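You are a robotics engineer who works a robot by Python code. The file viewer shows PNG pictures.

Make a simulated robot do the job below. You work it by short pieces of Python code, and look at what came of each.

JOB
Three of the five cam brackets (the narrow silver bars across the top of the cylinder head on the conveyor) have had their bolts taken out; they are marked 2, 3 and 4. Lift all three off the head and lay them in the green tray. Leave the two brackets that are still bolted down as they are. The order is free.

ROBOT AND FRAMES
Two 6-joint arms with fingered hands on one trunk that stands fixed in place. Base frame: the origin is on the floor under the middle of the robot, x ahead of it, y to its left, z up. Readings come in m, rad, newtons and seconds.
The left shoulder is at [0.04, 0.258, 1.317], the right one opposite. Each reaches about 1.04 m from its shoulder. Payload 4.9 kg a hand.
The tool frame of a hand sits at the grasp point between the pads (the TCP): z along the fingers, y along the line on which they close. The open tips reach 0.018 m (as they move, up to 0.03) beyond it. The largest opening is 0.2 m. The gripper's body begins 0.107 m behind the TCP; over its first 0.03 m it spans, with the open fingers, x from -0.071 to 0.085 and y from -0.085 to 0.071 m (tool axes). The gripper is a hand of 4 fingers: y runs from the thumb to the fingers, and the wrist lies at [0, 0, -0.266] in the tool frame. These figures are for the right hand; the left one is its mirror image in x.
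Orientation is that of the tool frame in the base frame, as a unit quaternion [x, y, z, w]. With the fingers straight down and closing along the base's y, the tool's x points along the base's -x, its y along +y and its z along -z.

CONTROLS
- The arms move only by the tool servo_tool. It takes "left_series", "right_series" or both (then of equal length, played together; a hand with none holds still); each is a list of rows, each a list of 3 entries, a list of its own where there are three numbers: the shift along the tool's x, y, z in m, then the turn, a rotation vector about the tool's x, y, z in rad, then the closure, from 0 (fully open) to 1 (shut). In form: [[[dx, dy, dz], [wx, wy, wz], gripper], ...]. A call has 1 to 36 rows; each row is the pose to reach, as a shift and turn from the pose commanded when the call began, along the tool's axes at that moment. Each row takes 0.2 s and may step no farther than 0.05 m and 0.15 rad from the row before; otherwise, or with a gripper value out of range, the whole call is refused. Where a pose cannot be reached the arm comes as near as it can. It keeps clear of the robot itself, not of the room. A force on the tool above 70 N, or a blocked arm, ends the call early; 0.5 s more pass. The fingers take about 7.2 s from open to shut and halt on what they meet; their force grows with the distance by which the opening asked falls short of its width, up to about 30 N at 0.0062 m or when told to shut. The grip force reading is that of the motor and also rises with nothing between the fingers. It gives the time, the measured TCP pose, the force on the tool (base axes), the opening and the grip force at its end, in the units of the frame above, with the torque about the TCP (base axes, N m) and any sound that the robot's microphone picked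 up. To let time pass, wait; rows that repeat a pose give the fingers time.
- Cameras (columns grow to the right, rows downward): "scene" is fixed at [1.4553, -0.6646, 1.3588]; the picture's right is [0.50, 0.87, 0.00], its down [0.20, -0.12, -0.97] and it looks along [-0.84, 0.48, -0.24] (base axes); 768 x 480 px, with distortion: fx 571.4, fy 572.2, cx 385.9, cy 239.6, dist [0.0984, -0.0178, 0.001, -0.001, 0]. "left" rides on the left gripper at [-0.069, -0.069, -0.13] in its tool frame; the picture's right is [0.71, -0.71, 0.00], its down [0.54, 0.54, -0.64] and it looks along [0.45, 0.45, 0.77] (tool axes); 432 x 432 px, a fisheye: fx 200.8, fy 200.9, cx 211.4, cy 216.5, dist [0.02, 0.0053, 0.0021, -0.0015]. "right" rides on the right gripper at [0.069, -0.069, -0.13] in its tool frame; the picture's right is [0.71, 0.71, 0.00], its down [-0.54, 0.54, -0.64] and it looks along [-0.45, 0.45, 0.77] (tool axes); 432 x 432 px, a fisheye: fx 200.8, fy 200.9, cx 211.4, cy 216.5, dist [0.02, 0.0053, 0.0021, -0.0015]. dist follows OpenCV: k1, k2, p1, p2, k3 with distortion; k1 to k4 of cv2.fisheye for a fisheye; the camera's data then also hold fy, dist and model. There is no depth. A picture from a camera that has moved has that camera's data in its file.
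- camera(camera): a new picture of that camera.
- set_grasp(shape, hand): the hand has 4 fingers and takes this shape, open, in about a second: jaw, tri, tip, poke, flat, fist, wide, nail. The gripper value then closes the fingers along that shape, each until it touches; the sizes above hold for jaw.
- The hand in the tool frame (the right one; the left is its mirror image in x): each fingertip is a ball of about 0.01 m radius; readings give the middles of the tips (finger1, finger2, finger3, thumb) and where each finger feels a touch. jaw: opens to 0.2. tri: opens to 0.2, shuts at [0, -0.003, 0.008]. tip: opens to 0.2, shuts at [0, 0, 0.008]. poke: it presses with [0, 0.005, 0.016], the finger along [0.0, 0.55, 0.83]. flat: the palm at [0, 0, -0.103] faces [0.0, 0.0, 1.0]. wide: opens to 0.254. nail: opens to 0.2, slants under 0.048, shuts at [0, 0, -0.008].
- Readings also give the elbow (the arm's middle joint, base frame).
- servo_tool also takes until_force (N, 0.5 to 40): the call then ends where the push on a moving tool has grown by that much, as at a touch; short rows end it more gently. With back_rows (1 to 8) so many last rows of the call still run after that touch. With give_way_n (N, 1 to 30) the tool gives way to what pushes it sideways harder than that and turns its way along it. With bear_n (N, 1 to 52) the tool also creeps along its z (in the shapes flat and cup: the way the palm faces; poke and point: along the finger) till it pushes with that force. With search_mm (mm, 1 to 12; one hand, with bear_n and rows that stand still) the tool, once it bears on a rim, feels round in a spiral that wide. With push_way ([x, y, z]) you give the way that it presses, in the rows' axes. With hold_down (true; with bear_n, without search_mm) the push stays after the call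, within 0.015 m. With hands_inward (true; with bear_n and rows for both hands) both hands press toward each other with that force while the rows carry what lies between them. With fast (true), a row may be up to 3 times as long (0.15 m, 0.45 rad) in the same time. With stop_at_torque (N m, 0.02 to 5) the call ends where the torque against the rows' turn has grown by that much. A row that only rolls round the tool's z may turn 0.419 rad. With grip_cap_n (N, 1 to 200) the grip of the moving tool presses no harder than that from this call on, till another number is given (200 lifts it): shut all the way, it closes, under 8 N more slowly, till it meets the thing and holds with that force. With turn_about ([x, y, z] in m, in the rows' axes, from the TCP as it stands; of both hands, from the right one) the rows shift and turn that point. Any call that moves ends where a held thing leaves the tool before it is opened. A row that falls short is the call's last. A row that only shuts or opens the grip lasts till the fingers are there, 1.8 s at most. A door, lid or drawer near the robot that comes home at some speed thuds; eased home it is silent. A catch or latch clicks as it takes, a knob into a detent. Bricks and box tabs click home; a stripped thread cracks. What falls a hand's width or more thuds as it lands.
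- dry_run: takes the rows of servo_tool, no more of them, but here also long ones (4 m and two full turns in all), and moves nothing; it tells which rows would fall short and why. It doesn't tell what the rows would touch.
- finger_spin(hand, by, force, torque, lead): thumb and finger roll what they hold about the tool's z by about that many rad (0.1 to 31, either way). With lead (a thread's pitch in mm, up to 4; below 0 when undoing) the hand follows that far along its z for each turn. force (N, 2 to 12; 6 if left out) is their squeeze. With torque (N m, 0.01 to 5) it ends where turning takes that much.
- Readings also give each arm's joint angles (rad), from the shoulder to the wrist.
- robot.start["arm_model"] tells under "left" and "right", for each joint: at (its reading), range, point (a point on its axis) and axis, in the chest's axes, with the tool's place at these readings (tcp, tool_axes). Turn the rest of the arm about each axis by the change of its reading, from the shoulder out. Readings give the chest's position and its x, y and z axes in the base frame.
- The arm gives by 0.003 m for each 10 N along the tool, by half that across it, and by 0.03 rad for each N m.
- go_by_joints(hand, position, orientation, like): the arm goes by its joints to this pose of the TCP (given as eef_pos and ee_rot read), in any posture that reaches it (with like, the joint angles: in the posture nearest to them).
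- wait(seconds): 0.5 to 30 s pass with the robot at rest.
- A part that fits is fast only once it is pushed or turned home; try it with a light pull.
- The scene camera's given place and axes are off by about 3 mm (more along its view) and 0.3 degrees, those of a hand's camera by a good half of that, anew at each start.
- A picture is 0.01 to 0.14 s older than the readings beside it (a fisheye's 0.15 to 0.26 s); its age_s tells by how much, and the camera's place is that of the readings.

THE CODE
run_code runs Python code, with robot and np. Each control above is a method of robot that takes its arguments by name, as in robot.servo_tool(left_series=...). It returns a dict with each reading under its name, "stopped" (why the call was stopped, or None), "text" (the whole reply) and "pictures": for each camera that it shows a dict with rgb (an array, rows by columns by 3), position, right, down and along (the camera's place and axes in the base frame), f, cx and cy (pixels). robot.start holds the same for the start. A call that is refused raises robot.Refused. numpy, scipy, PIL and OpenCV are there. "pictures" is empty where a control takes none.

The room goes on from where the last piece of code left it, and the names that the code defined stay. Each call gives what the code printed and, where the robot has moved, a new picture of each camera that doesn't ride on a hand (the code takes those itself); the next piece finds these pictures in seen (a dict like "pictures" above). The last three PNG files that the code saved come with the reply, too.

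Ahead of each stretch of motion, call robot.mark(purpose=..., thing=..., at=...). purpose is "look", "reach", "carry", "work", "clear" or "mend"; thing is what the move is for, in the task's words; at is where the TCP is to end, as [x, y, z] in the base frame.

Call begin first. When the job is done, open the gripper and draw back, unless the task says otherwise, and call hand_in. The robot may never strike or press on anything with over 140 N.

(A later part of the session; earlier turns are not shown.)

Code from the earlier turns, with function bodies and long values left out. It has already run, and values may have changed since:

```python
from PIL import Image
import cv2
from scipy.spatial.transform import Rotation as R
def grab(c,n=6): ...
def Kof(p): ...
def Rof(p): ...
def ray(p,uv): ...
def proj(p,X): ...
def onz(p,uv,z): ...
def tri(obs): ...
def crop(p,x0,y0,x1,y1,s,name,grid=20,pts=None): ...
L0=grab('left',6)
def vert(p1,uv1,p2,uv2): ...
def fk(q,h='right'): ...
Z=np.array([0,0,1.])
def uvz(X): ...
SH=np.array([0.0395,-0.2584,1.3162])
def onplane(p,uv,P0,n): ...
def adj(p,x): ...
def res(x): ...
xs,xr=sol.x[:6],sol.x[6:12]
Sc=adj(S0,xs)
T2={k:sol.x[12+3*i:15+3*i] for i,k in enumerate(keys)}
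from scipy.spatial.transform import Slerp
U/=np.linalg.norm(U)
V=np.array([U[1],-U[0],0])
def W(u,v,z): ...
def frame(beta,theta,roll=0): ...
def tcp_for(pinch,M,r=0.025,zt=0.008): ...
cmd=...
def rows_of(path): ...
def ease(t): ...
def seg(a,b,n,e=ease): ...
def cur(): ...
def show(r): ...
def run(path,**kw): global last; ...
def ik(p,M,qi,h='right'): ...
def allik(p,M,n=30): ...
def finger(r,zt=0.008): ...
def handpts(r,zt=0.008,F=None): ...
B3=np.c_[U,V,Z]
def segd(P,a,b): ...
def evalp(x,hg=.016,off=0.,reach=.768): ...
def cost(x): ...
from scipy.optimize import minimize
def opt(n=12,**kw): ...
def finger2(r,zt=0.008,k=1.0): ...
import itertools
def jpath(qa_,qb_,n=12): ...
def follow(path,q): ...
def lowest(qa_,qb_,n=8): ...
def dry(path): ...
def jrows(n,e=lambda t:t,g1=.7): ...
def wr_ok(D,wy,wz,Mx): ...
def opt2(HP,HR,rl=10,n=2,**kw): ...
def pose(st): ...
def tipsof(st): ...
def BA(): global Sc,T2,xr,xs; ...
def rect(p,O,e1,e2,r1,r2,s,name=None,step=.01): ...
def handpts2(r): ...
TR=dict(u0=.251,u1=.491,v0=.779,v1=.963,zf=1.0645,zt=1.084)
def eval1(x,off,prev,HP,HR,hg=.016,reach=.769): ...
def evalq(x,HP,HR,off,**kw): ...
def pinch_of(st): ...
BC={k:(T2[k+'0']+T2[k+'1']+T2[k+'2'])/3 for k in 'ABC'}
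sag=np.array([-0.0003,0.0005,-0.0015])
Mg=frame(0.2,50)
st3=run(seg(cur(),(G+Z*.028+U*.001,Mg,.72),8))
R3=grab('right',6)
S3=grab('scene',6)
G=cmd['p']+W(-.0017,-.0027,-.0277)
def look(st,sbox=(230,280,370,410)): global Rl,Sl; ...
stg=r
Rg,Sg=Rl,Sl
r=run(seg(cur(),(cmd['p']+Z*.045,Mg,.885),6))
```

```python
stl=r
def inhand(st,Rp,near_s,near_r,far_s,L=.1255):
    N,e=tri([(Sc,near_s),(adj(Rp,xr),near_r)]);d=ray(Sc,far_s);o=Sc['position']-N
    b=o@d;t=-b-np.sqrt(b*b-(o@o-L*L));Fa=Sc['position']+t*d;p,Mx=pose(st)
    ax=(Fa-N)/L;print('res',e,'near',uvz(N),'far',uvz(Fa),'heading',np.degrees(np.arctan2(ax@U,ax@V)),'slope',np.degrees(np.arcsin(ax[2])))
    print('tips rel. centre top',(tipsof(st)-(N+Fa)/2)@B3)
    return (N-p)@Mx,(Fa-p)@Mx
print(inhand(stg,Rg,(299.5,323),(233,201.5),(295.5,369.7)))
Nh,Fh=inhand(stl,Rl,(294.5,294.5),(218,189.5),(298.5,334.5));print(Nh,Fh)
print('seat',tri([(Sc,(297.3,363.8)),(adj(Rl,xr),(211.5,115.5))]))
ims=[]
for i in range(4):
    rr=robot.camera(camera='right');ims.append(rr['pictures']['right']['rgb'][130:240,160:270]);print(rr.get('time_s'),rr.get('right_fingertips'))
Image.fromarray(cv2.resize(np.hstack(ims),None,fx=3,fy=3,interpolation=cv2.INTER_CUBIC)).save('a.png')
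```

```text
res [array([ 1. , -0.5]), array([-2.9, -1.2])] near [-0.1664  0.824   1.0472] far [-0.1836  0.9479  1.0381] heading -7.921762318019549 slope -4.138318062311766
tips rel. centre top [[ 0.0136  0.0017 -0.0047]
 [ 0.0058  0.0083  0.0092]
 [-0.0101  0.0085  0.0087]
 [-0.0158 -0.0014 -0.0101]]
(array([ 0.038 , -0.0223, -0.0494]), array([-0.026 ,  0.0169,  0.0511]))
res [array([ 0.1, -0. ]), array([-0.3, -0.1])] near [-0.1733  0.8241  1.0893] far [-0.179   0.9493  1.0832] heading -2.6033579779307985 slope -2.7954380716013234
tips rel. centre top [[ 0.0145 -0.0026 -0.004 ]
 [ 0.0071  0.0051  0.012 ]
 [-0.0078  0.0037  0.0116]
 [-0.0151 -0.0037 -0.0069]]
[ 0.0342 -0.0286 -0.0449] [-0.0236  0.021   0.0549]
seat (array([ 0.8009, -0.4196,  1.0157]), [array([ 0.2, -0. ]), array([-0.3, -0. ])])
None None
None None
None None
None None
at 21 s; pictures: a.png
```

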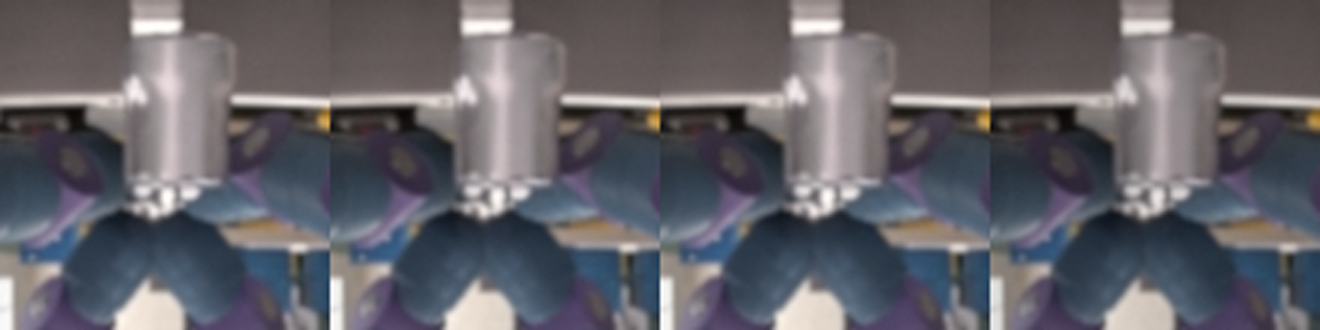

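```python
print('post foot',onz(L0,(106,96),0))
HB=.0205
def body_in_hand(Nh,Fh,th,rollb=0):
    ax=(Fh-Nh)/np.linalg.norm(Fh-Nh);up=Z@frame(0,th,rollb);up-=ax*(up@ax);up/=np.linalg.norm(up);return (Nh+Fh)/2,ax,up
def place_pose(bh,u,v,b,sl,ro,gap=0.):
    c,ax,up=bh;h=np.cos(np.radians(b))*V+np.sin(np.radians(b))*U;s=np.cross(Z,h)
    Wm=R.from_rotvec(-s*np.radians(sl)).as_matrix()@R.from_rotvec(h*np.radians(ro)).as_matrix()@np.c_[h,s,Z]
    Mx=Wm@np.c_[ax,np.cross(up,ax),up].T
    low=min((Wm@np.array([a,b_,-HB]))[2] for a in(-.068,.068) for b_ in(-.008,.008))
    return W(u,v,TR['zf']-low+gap)-Mx@c,Mx
bh1=body_in_hand(Nh,Fh,50)
def bh_for(th):
    Mx=frame(0,th);return np.array([.0053,-.0040,.005]),V@Mx,Z@Mx
hp,hr=handpts2(.0265)
def ev(bh,u,v,b,sl,ro,prev,reach=.769,gap=.003):
    p,Mx=place_pose(bh,u,v,b,sl,ro,gap);c=[]
    cs=np.array([[TR['u0'],TR['v0']],[TR['u1'],TR['v0']],[TR['u1'],TR['v1']],[TR['u0'],TR['v1']]])
    w=p-Mx[:,2]*.266-SH;D=np.linalg.norm(w);lim=[reach-D,.247+1.1*(D-.768)-w[1]]
    P=(hp@Mx.T+p)@B3;h=np.array([np.sin(np.radians(b)),np.cos(np.radians(b))]);ce=np.array([u,v])+np.array([h[1],-h[0]])*HB*np.sin(np.radians(ro));e=np.array([ce-.063*h,ce+.063*h])
    c+=list(np.array([e[:,0].min()-TR['u0'],TR['u1']-e[:,0].max(),e[:,1].min()-TR['v0'],TR['v1']-e[:,1].max()])-.0085-.003)
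    c.append((P[:,2]-hr).min()-TR['zf']+.003)
    for j in (0,3):c.append((np.hypot(segd(P[:,:2],cs[j],cs[(j+1)%4]),np.maximum(P[:,2]-TR['zt'],0))-hr).min())
    for a in prev:
        c.append((np.hypot(segd(P[:,:2],*a)-.004,np.maximum(P[:,2]-TR['zf']-.017,0))-hr-.0045).min())
        c.append(segd(np.linspace(e[0],e[1],9),*a).min()-.017-.003)
    return c,lim,e
def plan_rest(bh,prev0,rl=10,n=3,slb=(-3,1)):
    m=3-len(prev0);sc=np.tile([.01,.01,5,5,5],m);rs=np.random.RandomState(1);out=[]
    def f(x):
        C=[];L=[];prev=list(prev0)
        for i in range(m):
            u,v,b,t,ro=x[5*i:5*i+5]
            c,l,e=ev(bh,u,v,b,t,ro,prev) if i==0 and bh is not None else ev(bh_for(t),u,v,b,0,ro,prev)
            C+=c;L+=l;prev.append(e)
        return np.array(C),np.array(L)
    base=np.array([[.375,.835,50,49,8],[.315,.905,52,50,-8],[.312,.845,44,37,0]])
    bd=[(None,None),(None,None),(None,None),(6.4,11),(-rl/5,rl/5)]*m+[(None,None)]
    if bh is not None:bd[3]=(slb[0]/5,slb[1]/5)
    for pm in list(itertools.permutations(range(3),m))*n:
        x0=base[list(pm)].ravel()/sc+.5*rs.randn(5*m)
        if bh is not None:x0[3]=-.2
        s=minimize(lambda y:-y[-1],np.r_[x0,0],bounds=bd,constraints={'type':'ineq','fun':lambda y:(lambda c,l:np.r_[c*100-y[-1],l*100])(*f(y[:-1]*sc))},method='SLSQP',options=dict(maxiter=60))
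        c,l=f(s.x[:-1]*sc)
        if l.min()>-1e-3:out.append((c.min(),s.x[:-1]*sc))
    out.sort(key=lambda a:-a[0])
    for c,x in out[:4]:print(rl,round(c,4),np.round(x,3).tolist())
    return out
o=plan_rest(bh1,[],rl=6,n=2);o=plan_rest(bh1,[],rl=11,n=2)
```

```text
post foot [0.8618 0.8593 0.    ]
6 -0.0005 [0.316, 0.899, 51.256, -3.0, -6.0, 0.381, 0.867, 49.105, 54.925, 5.42, 0.308, 0.84, 45.8, 33.182, -0.601]
6 -0.0012 [0.382, 0.841, 51.805, -3.0, 6.0, 0.316, 0.89, 52.549, 46.298, -6.0, 0.314, 0.832, 47.359, 32.979, 0.852]
6 -0.0019 [0.315, 0.907, 46.465, -2.266, -6.0, 0.371, 0.841, 51.807, 46.848, 6.0, 0.308, 0.842, 48.634, 34.48, 0.97]
6 -0.0032 [0.386, 0.84, 52.674, -2.024, 6.0, 0.32, 0.825, 55.1, 35.909, 6.0, 0.308, 0.896, 48.444, 45.464, -6.0]
11 0.0023 [0.385, 0.843, 47.57, -2.909, 11.0, 0.319, 0.897, 52.877, 46.957, -10.999, 0.318, 0.838, 44.853, 34.833, 2.627]
11 0.0016 [0.38, 0.841, 50.124, -2.966, 11.0, 0.317, 0.901, 52.996, 47.722, -11.0, 0.311, 0.841, 46.79, 33.997, -0.952]
11 0.0014 [0.318, 0.901, 54.8, -1.825, -10.997, 0.375, 0.843, 47.399, 47.571, 11.0, 0.311, 0.841, 48.001, 34.019, -0.774]
11 0.001 [0.316, 0.908, 51.986, -1.613, -11.0, 0.368, 0.837, 46.746, 44.608, 11.0, 0.31, 0.849, 46.546, 35.082, -2.406]
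at 21 s; pictures: none, as the robot has not moved
```

```python
def wrist(p,Mx): return p-Mx[:,2]*.266-SH
def swing(a,b,n,zmid,e=ease,up=.35,dn=.25,bulge=0.0):
    wa,wb=wrist(*a[:2]),wrist(*b[:2]);sl=Slerp([0,1],R.from_matrix([a[1],b[1]]));o=[]
    Da,Db=np.linalg.norm(wa),np.linalg.norm(wb);aa,ab=np.arctan2(wa[1],wa[0]),np.arctan2(wb[1],wb[0])
    for i in range(1,n+1):
        t=i/n;s=e(t);Mx=sl(s).as_matrix();D=Da+(Db-Da)*s+bulge*4*s*(1-s);az=aa+(ab-aa)*s
        z=a[0][2]+(zmid-a[0][2])*ease(min(t/up,1))+(b[0][2]-zmid)*ease(max(0,(t-1+dn)/dn))
        wz=z-Mx[2,2]*.266-SH[2];rh=np.sqrt(D*D-wz*wz)
        o.append((SH+np.array([rh*np.cos(az),rh*np.sin(az),wz])+Mx[:,2]*.266,Mx,a[2]+(b[2]-a[2])*s))
    return o
pl1=(.381,.841,49,-3,9)
pp,Mp=place_pose(bh1,*pl1,gap=.002)
path=swing(cur(),(pp+Z*.045,Mp,.885),22,pp[2]+.06)
print(pp,np.linalg.norm(wrist(pp,Mp)),wrist(pp,Mp))
print([np.round(uvz(p),3).tolist() for p,_,_ in path[::2]])
t=dry(path+[(pp,Mp,.885),(pp-Z*.005,Mp,.885)]);print(t)
if t.startswith('every'):
    robot.mark(purpose='carry',thing='first loose cam bracket to the green tray',at=pp.tolist())
    r=run(path);look(r,(500,170,768,350));crop(Rl,0,0,432,432,2,'c.png',grid=40)
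```

```text
[0.9159 0.1266 1.0994] 0.7664496086368479 [ 0.7241  0.2465 -0.0483]
[[-0.174, 0.889, 1.097], [-0.15, 0.896, 1.116], [-0.107, 0.906, 1.141], [-0.048, 0.914, 1.158], [0.022, 0.917, 1.159], [0.098, 0.915, 1.159], [0.175, 0.905, 1.159], [0.246, 0.889, 1.159], [0.307, 0.871, 1.159], [0.352, 0.855, 1.153], [0.376, 0.844, 1.146]]
every row is in reach
time_s: 25.2
right_eef_pos: [0.9162, 0.1256, 1.1439]
right_ee_rot: [0.113, 0.897, 0.325, 0.278]
right_ft_force: [0.8, 0.0, -0.2]
right_torque: [0.03, -0.04, 0.05]
right_grip_width: 0.0257
right_finger_force: 13.8
right_shape: jaw
right_fingertips: [[0.0189, 0.0031, 0.0056], [0.0015, 0.01, 0.0012], [-0.0082, -0.0014, 0.0004], [0.0001, -0.0199, 0.0066]]
right_touch: [[0.0149, -0.0012, 0.0065], -, -, [0.0058, -0.0147, 0.0064]]
right_joint angles: [1.309, -0.339, 0.0, 0.469, 0.623, -1.162, -0.771]
right_elbow: [0.3874, -0.1306, 1.2572]
right joints allow a turn about the tool's z of: [3.665, -2.094]
stopped None err [ 0.0003 -0.001  -0.0005] [-0.0009  0.0007 -0.0001]
at 25 s; pictures: scene, a.png, b.png, c.png
```

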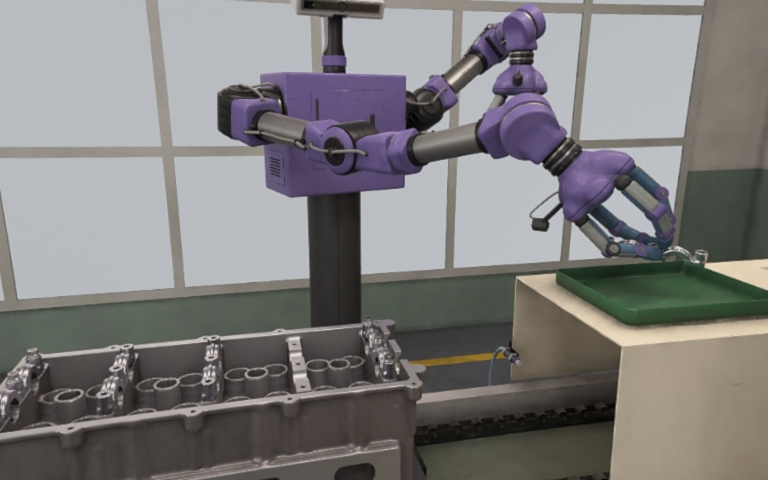

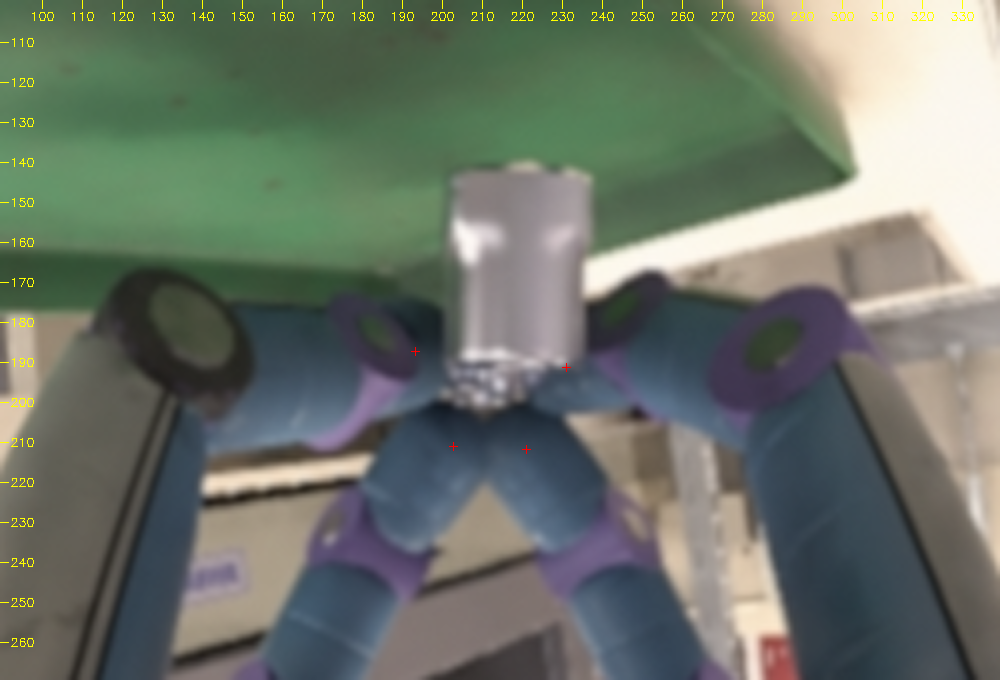

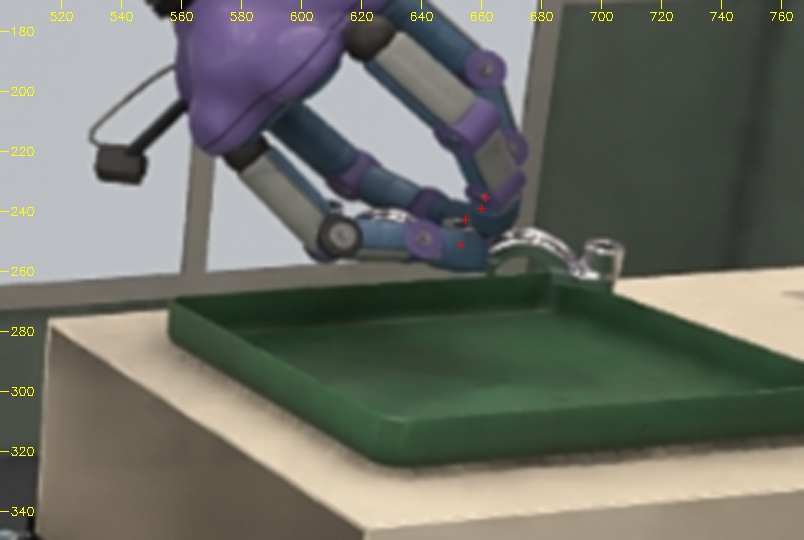

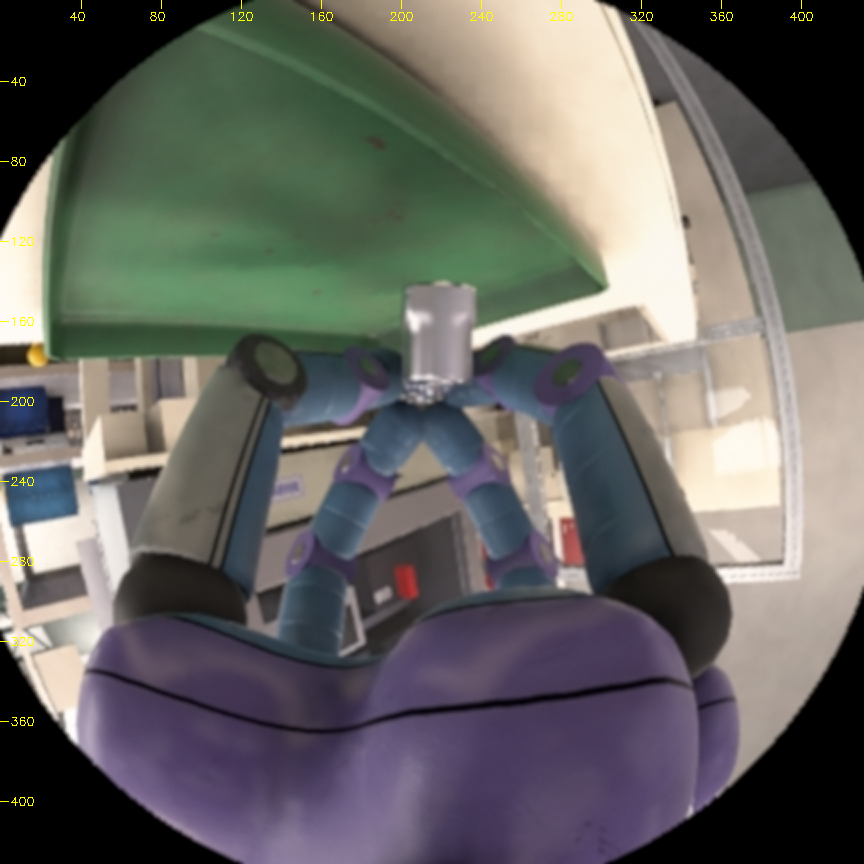

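```python
st4,R4,S4=r,Rl,Sl;R4c=adj(R4,xr);p4,M4=pose(st4)
for nm,a,b in [('corner far-left top',(684,260.3),(303,143.5)),('corner right top',(629,309.8),(23,178)),('stain',(638,287),(187,70.5))]:
    X,e=tri([(Sc,a),(R4c,b)]);print(nm,uvz(X),e)
cs=[W(TR['u0'],TR['v0'],TR['zt']),W(TR['u1'],TR['v0'],TR['zt']),W(TR['u1'],TR['v1'],TR['zt']),W(TR['u0'],TR['v1'],TR['zt'])]
rim=np.concatenate([np.linspace(cs[i],cs[(i+1)%4],14) for i in range(4)])
crop(R4,0,0,340,200,4,'a.png',pts=proj(R4c,rim))
F=finger2(.0199,.0066,1.35);print(F)
J=np.array([[-.012,-a,b] for a,b in F])@M4.T+p4
for nm,uv in [('pip',(613.3,248)),('dip',(641,250)),('base',(581,220))]:print(nm,(onplane(Sc,uv,p4-M4[:,0]*.012,M4[:,0])-p4)@M4)
crop(S4,520,190,730,335,6,'b.png',grid=10,pts=proj(Sc,np.r_[rim,J,tipsof(st4),[p4+M4@Nh,p4+M4@Fh,R4c['position']]]))
```

```text
corner far-left top [0.4841 0.782  1.0865] [array([-0.1,  0.2]), array([0.1, 0.3])]
corner right top [0.2512 0.9656 1.0861] [array([ 0.7, -0.6]), array([-0.8, -0.9])]
stain [0.3578 0.8256 1.0529] [array([-7.1,  5.8]), array([ 6.9, 16.4])]
[[ 0.057  -0.11  ]
 [ 0.0606 -0.0455]
 [ 0.0379 -0.0108]
 [ 0.0199  0.0066]]
pip [-0.012  -0.0632 -0.0435]
dip [-0.012  -0.0367 -0.0113]
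base [-0.012  -0.0633 -0.106 ]
at 25 s; pictures: a.png, b.png
```

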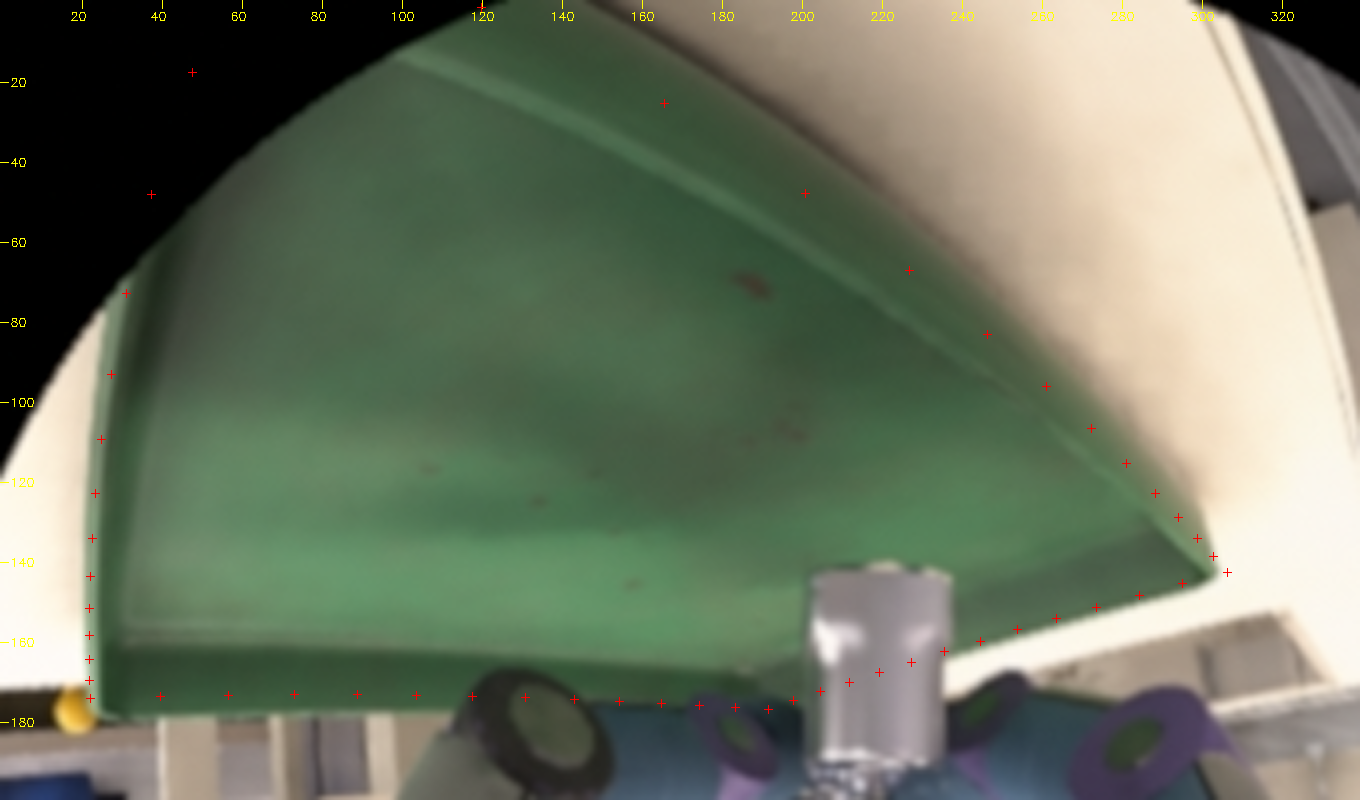

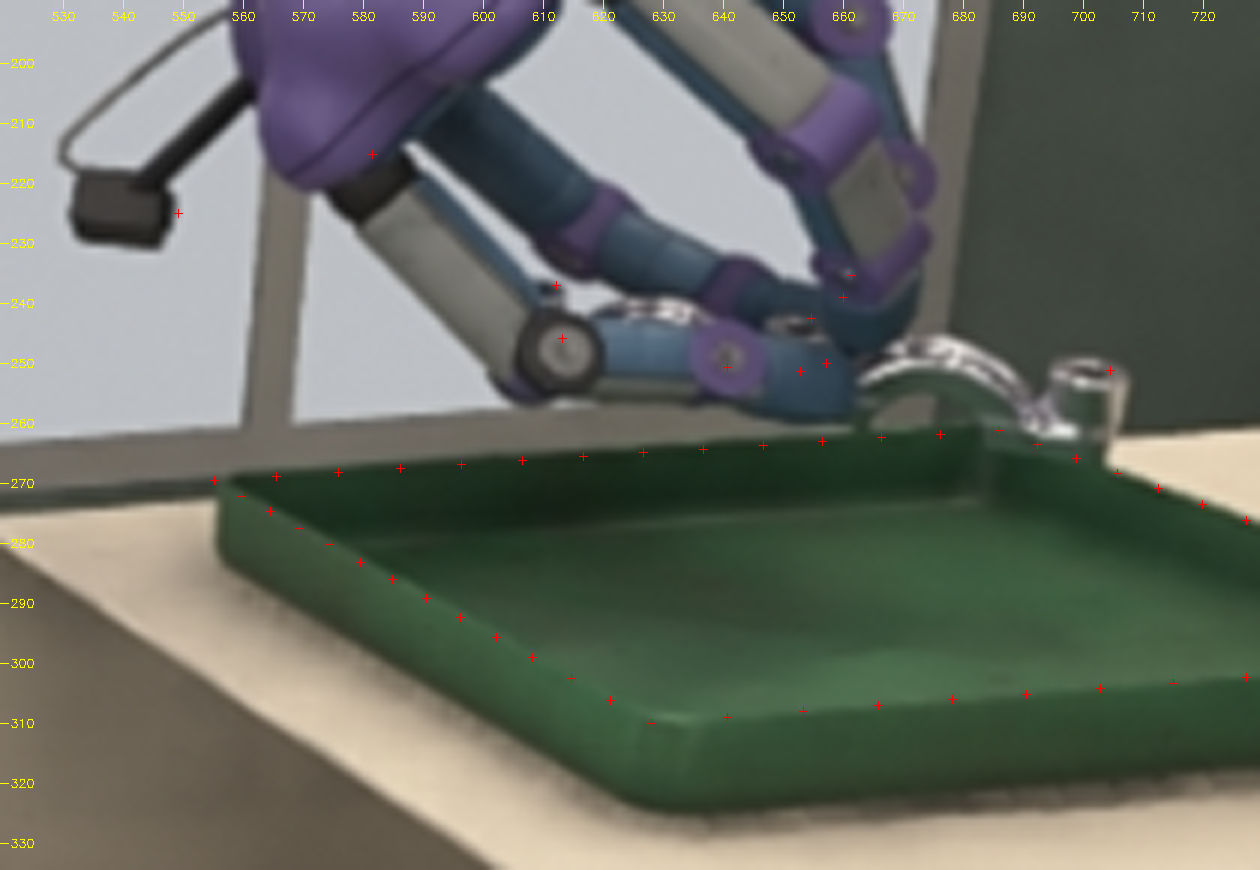

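```python
for z in [1.0863]:
    for uv in [(110,16),(140,31),(200,65.5),(270,112),(27,80),(24,110),(23.3,150),(60,177.5),(100,177),(260,157),(290,148)]:print(uv,uvz(onz(R4c,uv,z)))
    for uv in [(580,267),(660,261.5),(580,283),(610,299),(660,307.5),(730,302)]:print('S',uv,uvz(onz(Sc,uv,z)))
v0=uvz(onz(R4c,(140,31),1.0863))[1]
for uv in [(590,279.8),(670,273.6)]:print('floor',uvz(onplane(Sc,uv,V*(v0+.001),V)))
for uv in [(200,32.5),(160,7)]:print('hood',uvz(onplane(R4c,uv,V*(v0-.001),V)))
for uv in [(60,161),(120,162)]:print('floor far',uvz(onplane(R4c,uv,V*.966,V)))
```

```text
(110, 16) [0.2692 0.7839 1.0863]
(140, 31) [0.2812 0.7846 1.0863]
(200, 65.5) [0.3126 0.7852 1.0863]
(270, 112) [0.3821 0.7822 1.0863]
(27, 80) [0.25   0.8235 1.0863]
(24, 110) [0.2507 0.8467 1.0863]
(23.3, 150) [0.2521 0.8979 1.0863]
(60, 177.5) [0.293  0.9709 1.0863]
(100, 177) [0.3413 0.9706 1.0863]
(260, 157) [0.4911 0.8413 1.0863]
(290, 148) [0.4879 0.7994 1.0863]
S (580, 267) [0.294  0.7806 1.0863]
S (660, 261.5) [0.4419 0.7786 1.0863]
S (580, 283) [0.248  0.8554 1.0863]
S (610, 299) [0.2494 0.9263 1.0863]
S (660, 307.5) [0.2934 0.9681 1.0863]
S (730, 302) [0.3984 0.9675 1.0863]
floor [0.3108 0.7856 1.0649]
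floor [0.4578 0.7856 1.0662]
hood [0.3156 0.7836 1.0611]
hood [0.29   0.7836 1.0623]
floor far [0.2924 0.966  1.0695]
floor far [0.3676 0.966  1.0679]
at 25 s; pictures: none, as the robot has not moved
```

```python
TR=dict(u0=.2508,u1=.488,v0=.7840,v1=.967,zf=1.0655,zt=1.0863)
print(np.round(ev(bh1,*pl1,[])[0],4))
o=plan_rest(bh1,[],rl=11,n=4,slb=(-5,1));o2=plan_rest(bh1,[],rl=14,n=3,slb=(-5,1))
```

```text
[ 0.0733  0.0458  0.0017  0.0756  0.0054 -0.0026  0.0282]
11 0.0005 [0.382, 0.842, 47.519, -3.922, 10.95, 0.316, 0.899, 53.97, 47.381, -11.0, 0.317, 0.846, 43.159, 35.908, 1.685]
11 0.0005 [0.382, 0.841, 47.603, -3.911, 10.998, 0.316, 0.899, 53.975, 47.381, -11.0, 0.317, 0.846, 43.159, 35.908, 1.685]
11 -0.0001 [0.38, 0.84, 49.384, -3.787, 10.498, 0.316, 0.902, 54.467, 48.155, -11.0, 0.31, 0.847, 45.569, 34.754, -1.342]
11 -0.0003 [0.316, 0.909, 51.862, -1.604, -11.0, 0.365, 0.843, 44.942, 44.594, 11.0, 0.309, 0.851, 46.68, 35.291, -3.176]
14 0.0017 [0.385, 0.845, 44.782, -2.976, 14.0, 0.317, 0.906, 52.066, 48.272, -13.42, 0.329, 0.856, 44.881, 40.043, 0.76]
14 0.0014 [0.317, 0.912, 52.479, -1.248, -14.0, 0.374, 0.847, 43.574, 47.466, 14.0, 0.317, 0.855, 45.675, 37.719, -1.733]
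14 0.0008 [0.318, 0.906, 55.347, -1.428, -13.25, 0.378, 0.848, 44.561, 48.619, 14.0, 0.316, 0.849, 45.408, 36.409, -0.531]
14 0.0007 [0.379, 0.84, 48.891, -4.141, 10.699, 0.317, 0.907, 53.01, 48.869, -12.997, 0.31, 0.849, 46.986, 35.193, -2.664]
at 25 s; pictures: none, as the robot has not moved
```

```python
pl1=(.383,.844,47,-3.5,11)
print([np.round(a,4) for a in ev(bh1,*pl1,[])])
pp,Mp=place_pose(bh1,*pl1,gap=-.001)
path=seg(cur(),(pp,Mp,.885),11,e=lambda t:1-(1-t)**1.5)
t=dry(path);print(t)
if t.startswith('every'):
    robot.mark(purpose='carry',thing='first loose cam bracket to the green tray',at=pp.tolist())
    r=run(path,until_force=2.5);look(r,(530,210,740,340))
```

```text
[array([0.0773, 0.0448, 0.0027, 0.0714, 0.0055, 0.0003, 0.0297]), array([-0.0006,  0.0001]), array([[0.3396, 0.7982],
       [0.4317, 0.8841]])]
every row is in reach
time_s: 28.0
right_eef_pos: [0.9205, 0.1272, 1.1]
right_ee_rot: [0.135, 0.894, 0.33, 0.272]
right_ft_force: [-1.0, 0.0, 1.1]
right_torque: [0.03, -0.09, -0.01]
right_grip_width: 0.0264
right_finger_force: 16.3
right_shape: jaw
right_fingertips: [[0.0199, 0.0016, 0.0072], [0.0037, 0.0095, 0.0], [-0.0084, -0.0019, 0.0002], [-0.0004, -0.0207, 0.0055]]
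right_touch: [[0.0144, -0.0038, 0.0066], -, [-0.0032, -0.0018, 0.0072], [0.0047, -0.0151, 0.0067]]
right_joint angles: [1.306, -0.333, 0.0, 0.361, 0.613, -1.035, -0.81]
right_elbow: [0.3892, -0.1356, 1.2572]
right joints allow a turn about the tool's z of: [3.665, -2.094]
stopped None err [ 0.001  -0.0002  0.0019] [-0.0015 -0.0028  0.0034]
at 28 s; pictures: scene, a.png, b.png
```

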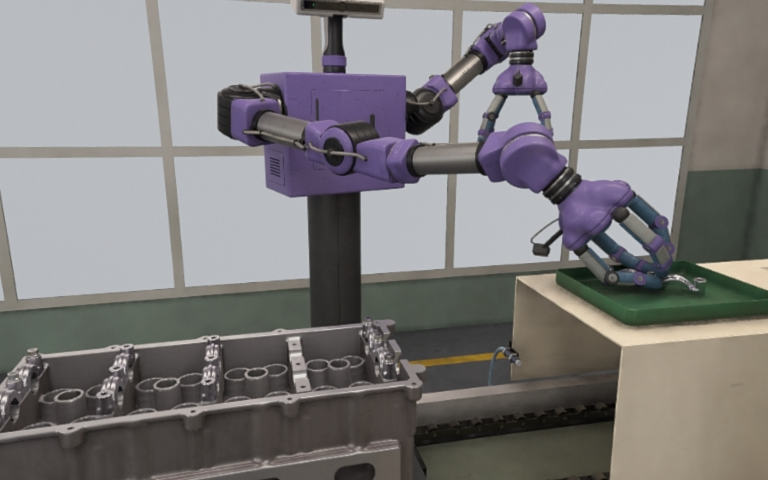

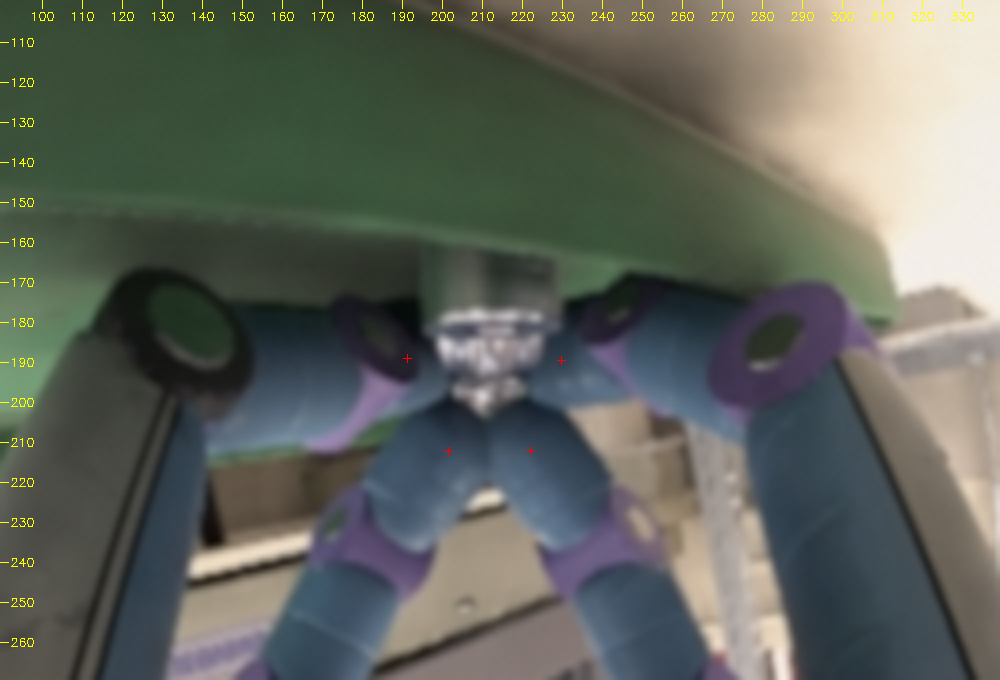

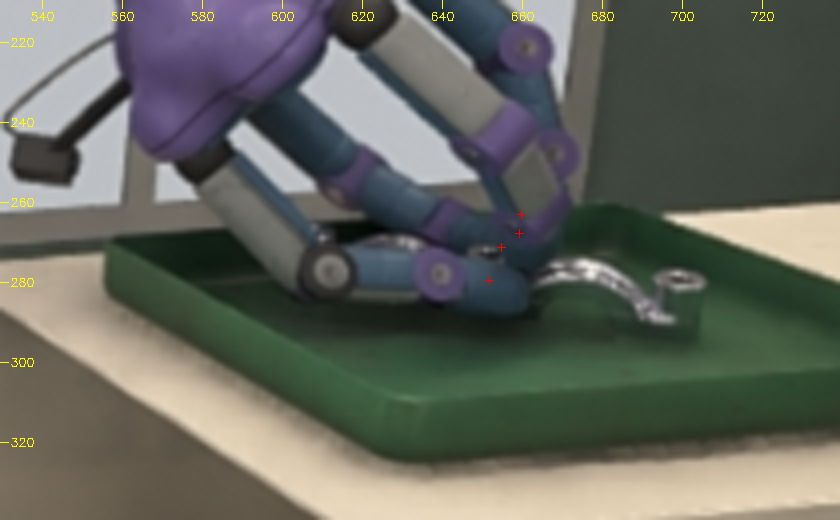

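```python
inhand(r,Rl,(609,269.5),(212.5,181),(699.5,279.3))
robot.mark(purpose='clear',thing='first cam bracket in the green tray',at=(pp+Z*.05).tolist())
path=[(pp+Z*.0005,Mp,.86),(pp+Z*.001,Mp,.835),(pp+Z*.002,Mp,.82),(pp+Z*.003,Mp,.82)]
path+=seg(path[-1],(pp+Z*.05,Mp,.82),6)
r=run(path);look(r,(530,190,740,340));crop(Rl,0,0,432,260,3,'a.png',grid=20)
```

```text
res [array([ 0.4, -1.3]), array([-2.1, -4.2])] near [0.3324 0.802  1.0883] far [0.408  0.9018 1.0966] heading 37.130562813874576 slope 3.791111894221445
tips rel. centre top [[ 0.0208 -0.0199 -0.0038]
 [ 0.019  -0.0094  0.0124]
 [ 0.0087  0.0033  0.0095]
 [-0.0002  0.0011 -0.0095]]
time_s: 30.5
right_eef_pos: [0.9195, 0.1272, 1.1481]
right_ee_rot: [0.135, 0.894, 0.33, 0.27]
right_ft_force: [-0.4, 0.2, -0.2]
right_torque: [0.01, 0.01, -0.02]
right_grip_width: 0.0354
right_finger_force: 0.1
right_shape: jaw
right_fingertips: [[0.0284, 0.0, 0.0083], [-0.0004, 0.0277, 0.008], [-0.0273, -0.0002, 0.0083], [0.0004, -0.027, 0.0079]]
right_joint angles: [1.346, -0.337, 0.0, 0.412, 0.625, -1.14, -0.731]
right_elbow: [0.3929, -0.1344, 1.271]
right joints allow a turn about the tool's z of: [3.665, -2.269]
stopped None err [ 0.     -0.0002  0.    ] [-0.001   0.0008  0.0047]
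at 31 s; pictures: scene, b.png, a.png
```

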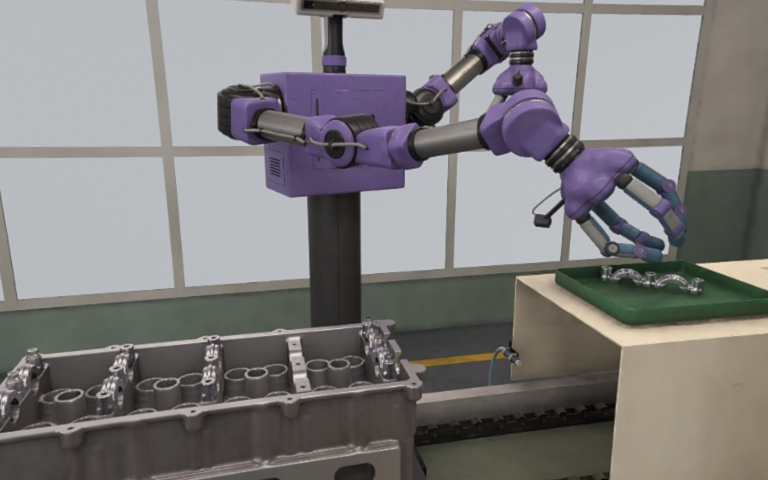

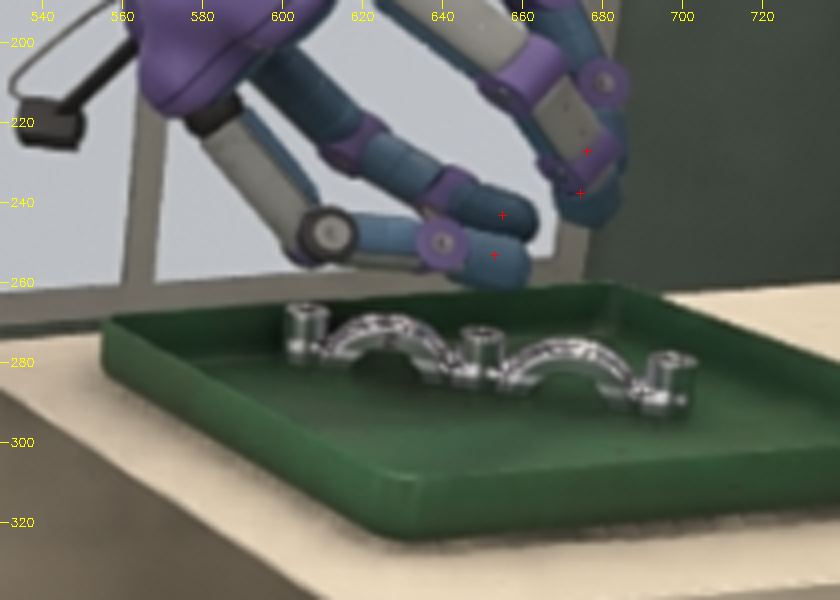

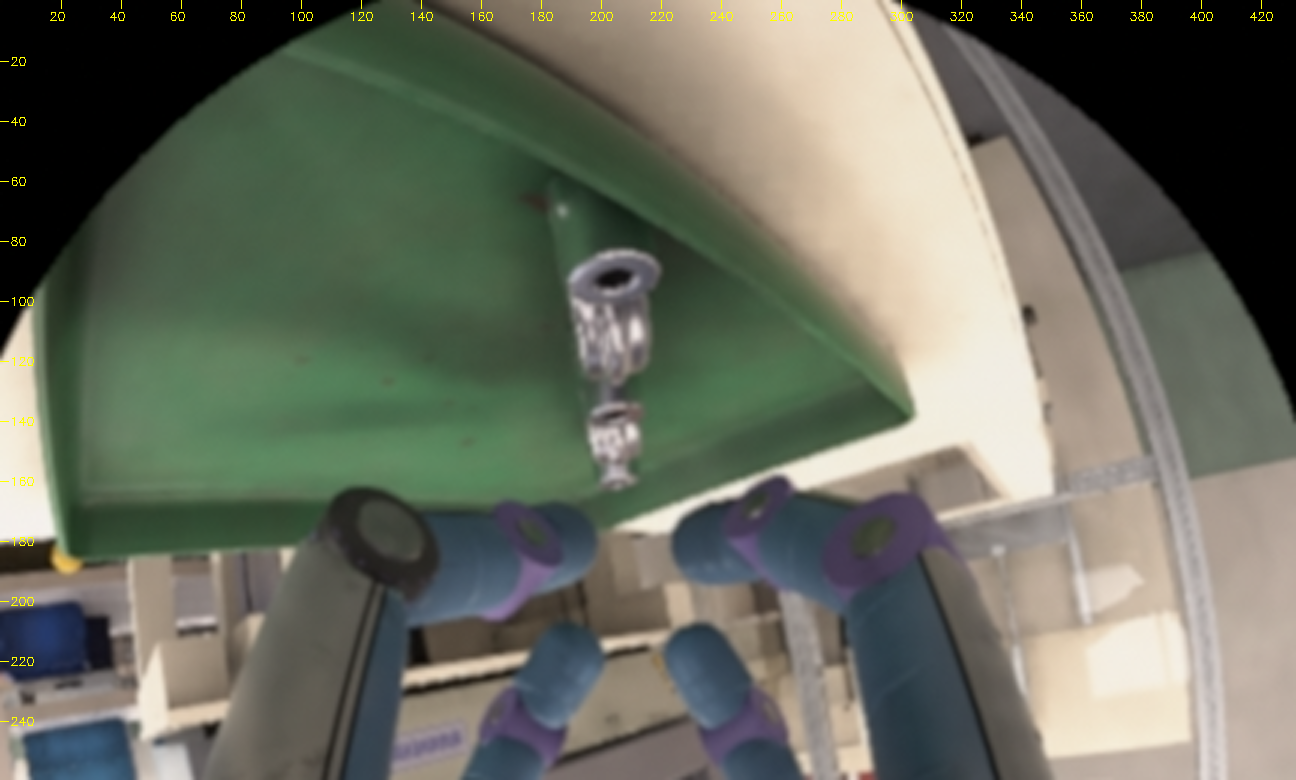

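```python
Rlc=adj(Rl,xr);E=[]
for a,b in [((606,266.6),(204.3,92)),((649.8,272.3),(204.7,137)),((697.3,278.6),(206,161))]:
    X,e=tri([(Sc,a),(Rlc,b)]);print(uvz(X),e);E.append(uvz(X)[:2])
E1=np.array([E[0],E[2]])
def bh_for(th):
    Mx=frame(0,th);return np.array([.0053,-.0040,.005]),V@Mx,Z@Mx
hp,hr=handpts2(.027)
o=plan_rest(None,[E1],rl=11,n=3);o2=plan_rest(None,[E1],rl=13,n=3)
```

```text
[0.333  0.7939 1.09  ] [array([ 0.8, -0.9]), array([-1.5, -3.1])]
[0.3796 0.8359 1.09  ] [array([ 0.5, -0.8]), array([-0.7, -1.5])]
[0.4269 0.8781 1.091 ] [array([ 0.7, -1.4]), array([-0.9, -1.9])]
11 -0.0002 [0.316, 0.901, 55.156, 48.102, -11.0, 0.315, 0.848, 45.08, 35.88, -0.249]
11 -0.0005 [0.316, 0.902, 51.138, 47.653, -10.973, 0.317, 0.842, 49.299, 36.278, 2.54]
11 -0.0007 [0.323, 0.902, 50.327, 49.551, -9.496, 0.313, 0.842, 44.683, 34.565, 0.713]
11 -0.0024 [0.318, 0.841, 43.239, 35.707, 6.609, 0.315, 0.907, 56.816, 50.795, -11.0]
13 0.0005 [0.318, 0.903, 56.421, 48.977, -12.945, 0.316, 0.849, 45.891, 36.344, -1.01]
13 -0.0005 [0.314, 0.903, 50.842, 47.063, -12.876, 0.317, 0.842, 49.3, 36.277, 2.541]
13 -0.0007 [0.323, 0.902, 50.327, 49.551, -9.496, 0.313, 0.842, 44.683, 34.565, 0.713]
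13 -0.0014 [0.318, 0.838, 47.488, 35.687, 4.795, 0.315, 0.913, 55.234, 51.369, -13.0]
at 31 s; pictures: none, as the robot has not moved
```

```python
def grasp_pose(k,th):
    Mg=frame(0.2,th);return tcp_for(BC[k]+W(0,.001,-.0065),Mg,.023,.008),Mg
def go_over(k,th,n=26):
    G,Mg=grasp_pose(k,th)
    path=swing(cur(),(G+Z*.026,Mg,.765),n,cmd['p'][2]+.012,e=lambda t:ease(min(t/.94,1)),up=.15,dn=.45)
    print([np.round(uvz(p),3).tolist() for p,_,_ in path[1::2]])
    t=dry(path+[(G,Mg,.765)]);print(t);return G,Mg,path,t.startswith('every')
G,Mg,path,ok=go_over('B',47)
if ok:
    robot.mark(purpose='reach',thing='middle loose cam bracket (3)',at=G.tolist())
    r=run(path);print((tipsof(r)-BC['B'])@B3);look(r,(140,280,280,410))
    crop(Rl,110,70,320,250,5,'a.png',grid=10,pts=proj(adj(Rl,xr),list(T2.values())+list(tipsof(r))))
```

```text
[[0.369, 0.852, 1.154], [0.333, 0.867, 1.16], [0.279, 0.888, 1.16], [0.211, 0.908, 1.16], [0.132, 0.925, 1.16], [0.049, 0.935, 1.16], [-0.034, 0.936, 1.16], [-0.111, 0.931, 1.155], [-0.178, 0.921, 1.139], [-0.231, 0.909, 1.118], [-0.267, 0.897, 1.096], [-0.283, 0.89, 1.08], [-0.284, 0.89, 1.073]]
every row is in reach
time_s: 36.2
right_eef_pos: [0.7732, -0.5239, 1.0732]
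right_ee_rot: [0.466, 0.791, 0.101, 0.384]
right_ft_force: [0.7, -0.1, 0.0]
right_torque: [0.01, 0.01, 0.02]
right_grip_width: 0.0457
right_finger_force: 0.1
right_shape: jaw
right_fingertips: [[0.0334, -0.0006, 0.008], [0.0002, 0.0323, 0.0087], [-0.0329, 0.0002, 0.0074], [-0.0003, -0.0337, 0.0085]]
right_joint angles: [0.56, 0.553, 0.0, 1.576, 0.824, -1.604, -0.063]
right_elbow: [0.2368, -0.4553, 1.065]
right joints allow a turn about the tool's z of: [2.967, -2.793]
stopped None err [-0.0002 -0.0008  0.0003] [0.004  0.0029 0.0043]
[[ 0.0224 -0.0046  0.0143]
 [ 0.0224  0.028   0.0478]
 [-0.0237  0.0279  0.0491]
 [-0.0248 -0.0035  0.0141]]
at 36 s; pictures: scene, b.png, a.png
```

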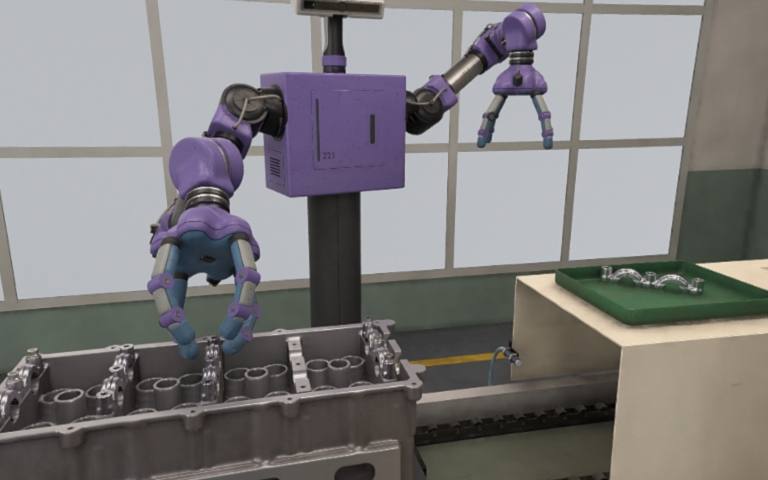

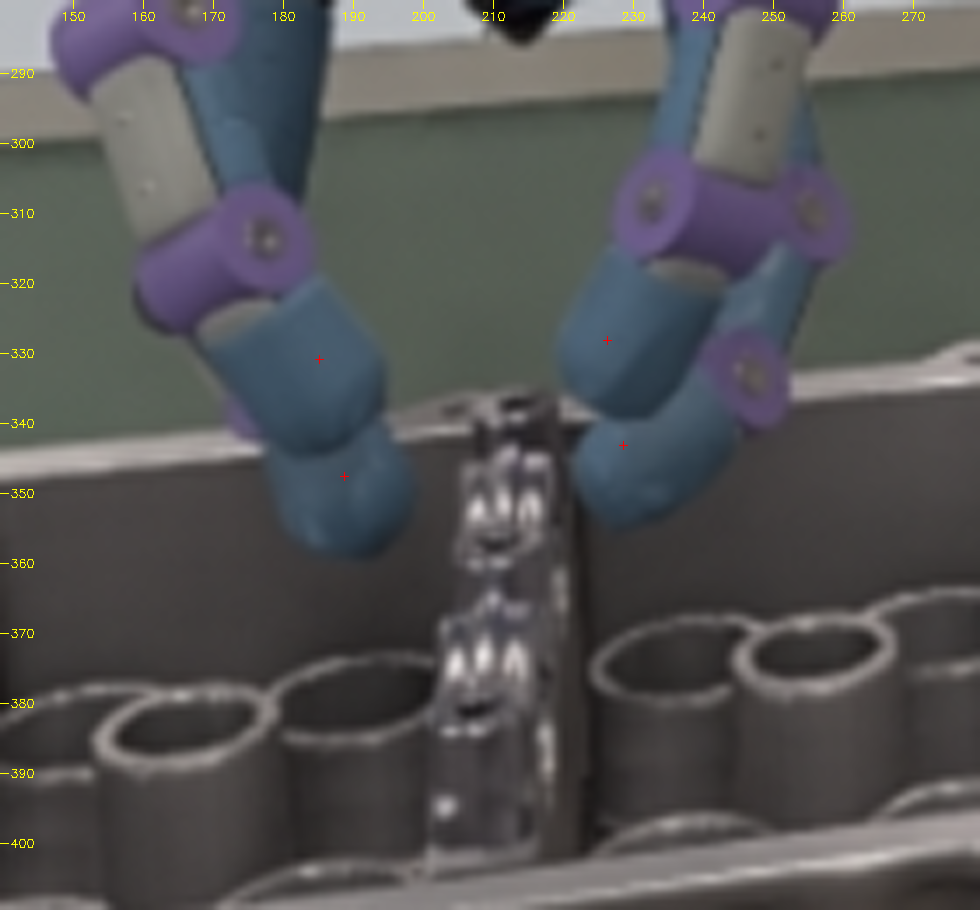

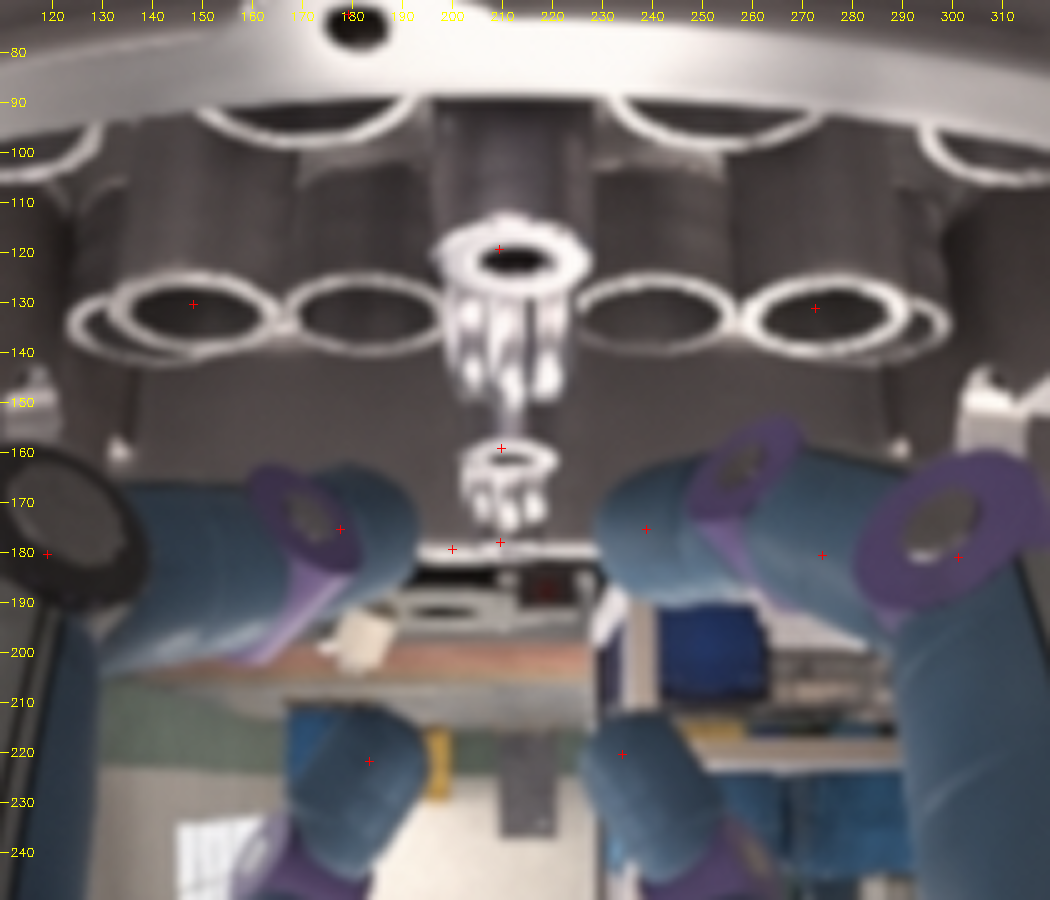

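```python
def pick(G,Mg,k,thing,dest):
    r=run(seg(cur(),(G,Mg,.78),6),until_force=8)
    print((tipsof(r)-BC[k])@B3)
    if r['stopped']: return r
    r=run([(G,Mg,.885)],grip_cap_n=20);rel=(tipsof(r)-BC[k])@B3;print(rel)
    if r['right_finger_force']>8 and rel[0,0]-rel[3,0]>.026:
        robot.mark(purpose='carry',thing=thing,at=dest.tolist())
        r=run(seg(cur(),(G+Z*.045,Mg,.885),6))
    return r
G=G+W(.0008,0,.0005)
r=pick(G,Mg,'B','middle cam bracket (3) to the green tray',place_pose(bh_for(48),.316,.902,53,0,-11)[0])
look(r,(140,250,280,400))
```

```text
time_s: 38.0
right_eef_pos: [0.7744, -0.5226, 1.0472]
right_ee_rot: [0.466, 0.791, 0.101, 0.384]
right_ft_force: [-0.1, -0.3, -0.7]
right_torque: [-0.03, 0.01, 0.01]
right_grip_width: 0.0443
right_finger_force: 0.0
right_shape: jaw
right_fingertips: [[0.0314, -0.0003, 0.008], [0.0, 0.0317, 0.0078], [-0.0319, 0.0004, 0.0081], [0.0001, -0.0317, 0.0078]]
right_joint angles: [0.522, 0.545, 0.0, 1.566, 0.789, -1.543, -0.084]
right_elbow: [0.2284, -0.4504, 1.0564]
right joints allow a turn about the tool's z of: [2.967, -2.793]
stopped None err [ 0.0008 -0.0002 -0.0002] [0.004  0.0029 0.0043]
[[ 0.0228 -0.0026 -0.0105]
 [ 0.0234  0.0279  0.0223]
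 [-0.0213  0.0288  0.0222]
 [-0.0215 -0.0025 -0.0106]]
time_s: 39.5
right_eef_pos: [0.7744, -0.5225, 1.0474]
right_ee_rot: [0.466, 0.79, 0.101, 0.385]
right_ft_force: [-0.4, 0.2, -0.9]
right_mean force: [0.14, 0.38, 0.0]
right_torque: [-0.01, -0.03, -0.02]
right_grip_width: 0.0277
right_finger_force: 14.3
right_shape: jaw
right_fingertips: [[0.0164, 0.0064, 0.004], [0.0, 0.0111, -0.0001], [-0.0112, -0.0017, 0.0022], [-0.0003, -0.0198, 0.0066]]
right_touch: [[0.0125, 0.0013, 0.0034], [0.001, 0.0071, 0.0079], [-0.0067, -0.0058, 0.0106], [0.0026, -0.0142, 0.005]]
right_joint angles: [0.522, 0.545, 0.0, 1.567, 0.789, -1.541, -0.084]
right_elbow: [0.226, -0.4485, 1.0565]
right joints allow a turn about the tool's z of: [2.967, -2.793]
stopped None err [ 0.0008 -0.0001  0.    ] [0.0033 0.0006 0.0032]
[[ 0.0171  0.005   0.0035]
 [ 0.0088  0.0123  0.0172]
 [-0.0082  0.0133  0.0148]
 [-0.0133  0.0025 -0.0032]]
time_s: 41.2
right_eef_pos: [0.7739, -0.5217, 1.0928]
right_ee_rot: [0.465, 0.791, 0.101, 0.385]
right_ft_force: [0.2, -0.1, -0.8]
right_torque: [0.01, -0.01, 0.03]
right_grip_width: 0.0274
right_finger_force: 19.4
right_shape: jaw
right_fingertips: [[0.0171, 0.0037, 0.0055], [0.001, 0.0101, 0.001], [-0.0093, -0.0008, 0.0016], [0.0006, -0.0207, 0.0065]]
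right_touch: [[0.0127, -0.0012, 0.0055], -, [-0.0054, -0.0032, 0.0086], [0.0033, -0.015, 0.0062]]
right_joint angles: [0.59, 0.557, 0.0, 1.587, 0.848, -1.651, -0.047]
right_elbow: [0.2432, -0.4542, 1.073]
right joints allow a turn about the tool's z of: [2.967, -2.967]
stopped None err [0.0003 0.0007 0.0004] [0.0023 0.0011 0.0057]
at 41 s; pictures: scene, a.png, b.png
```

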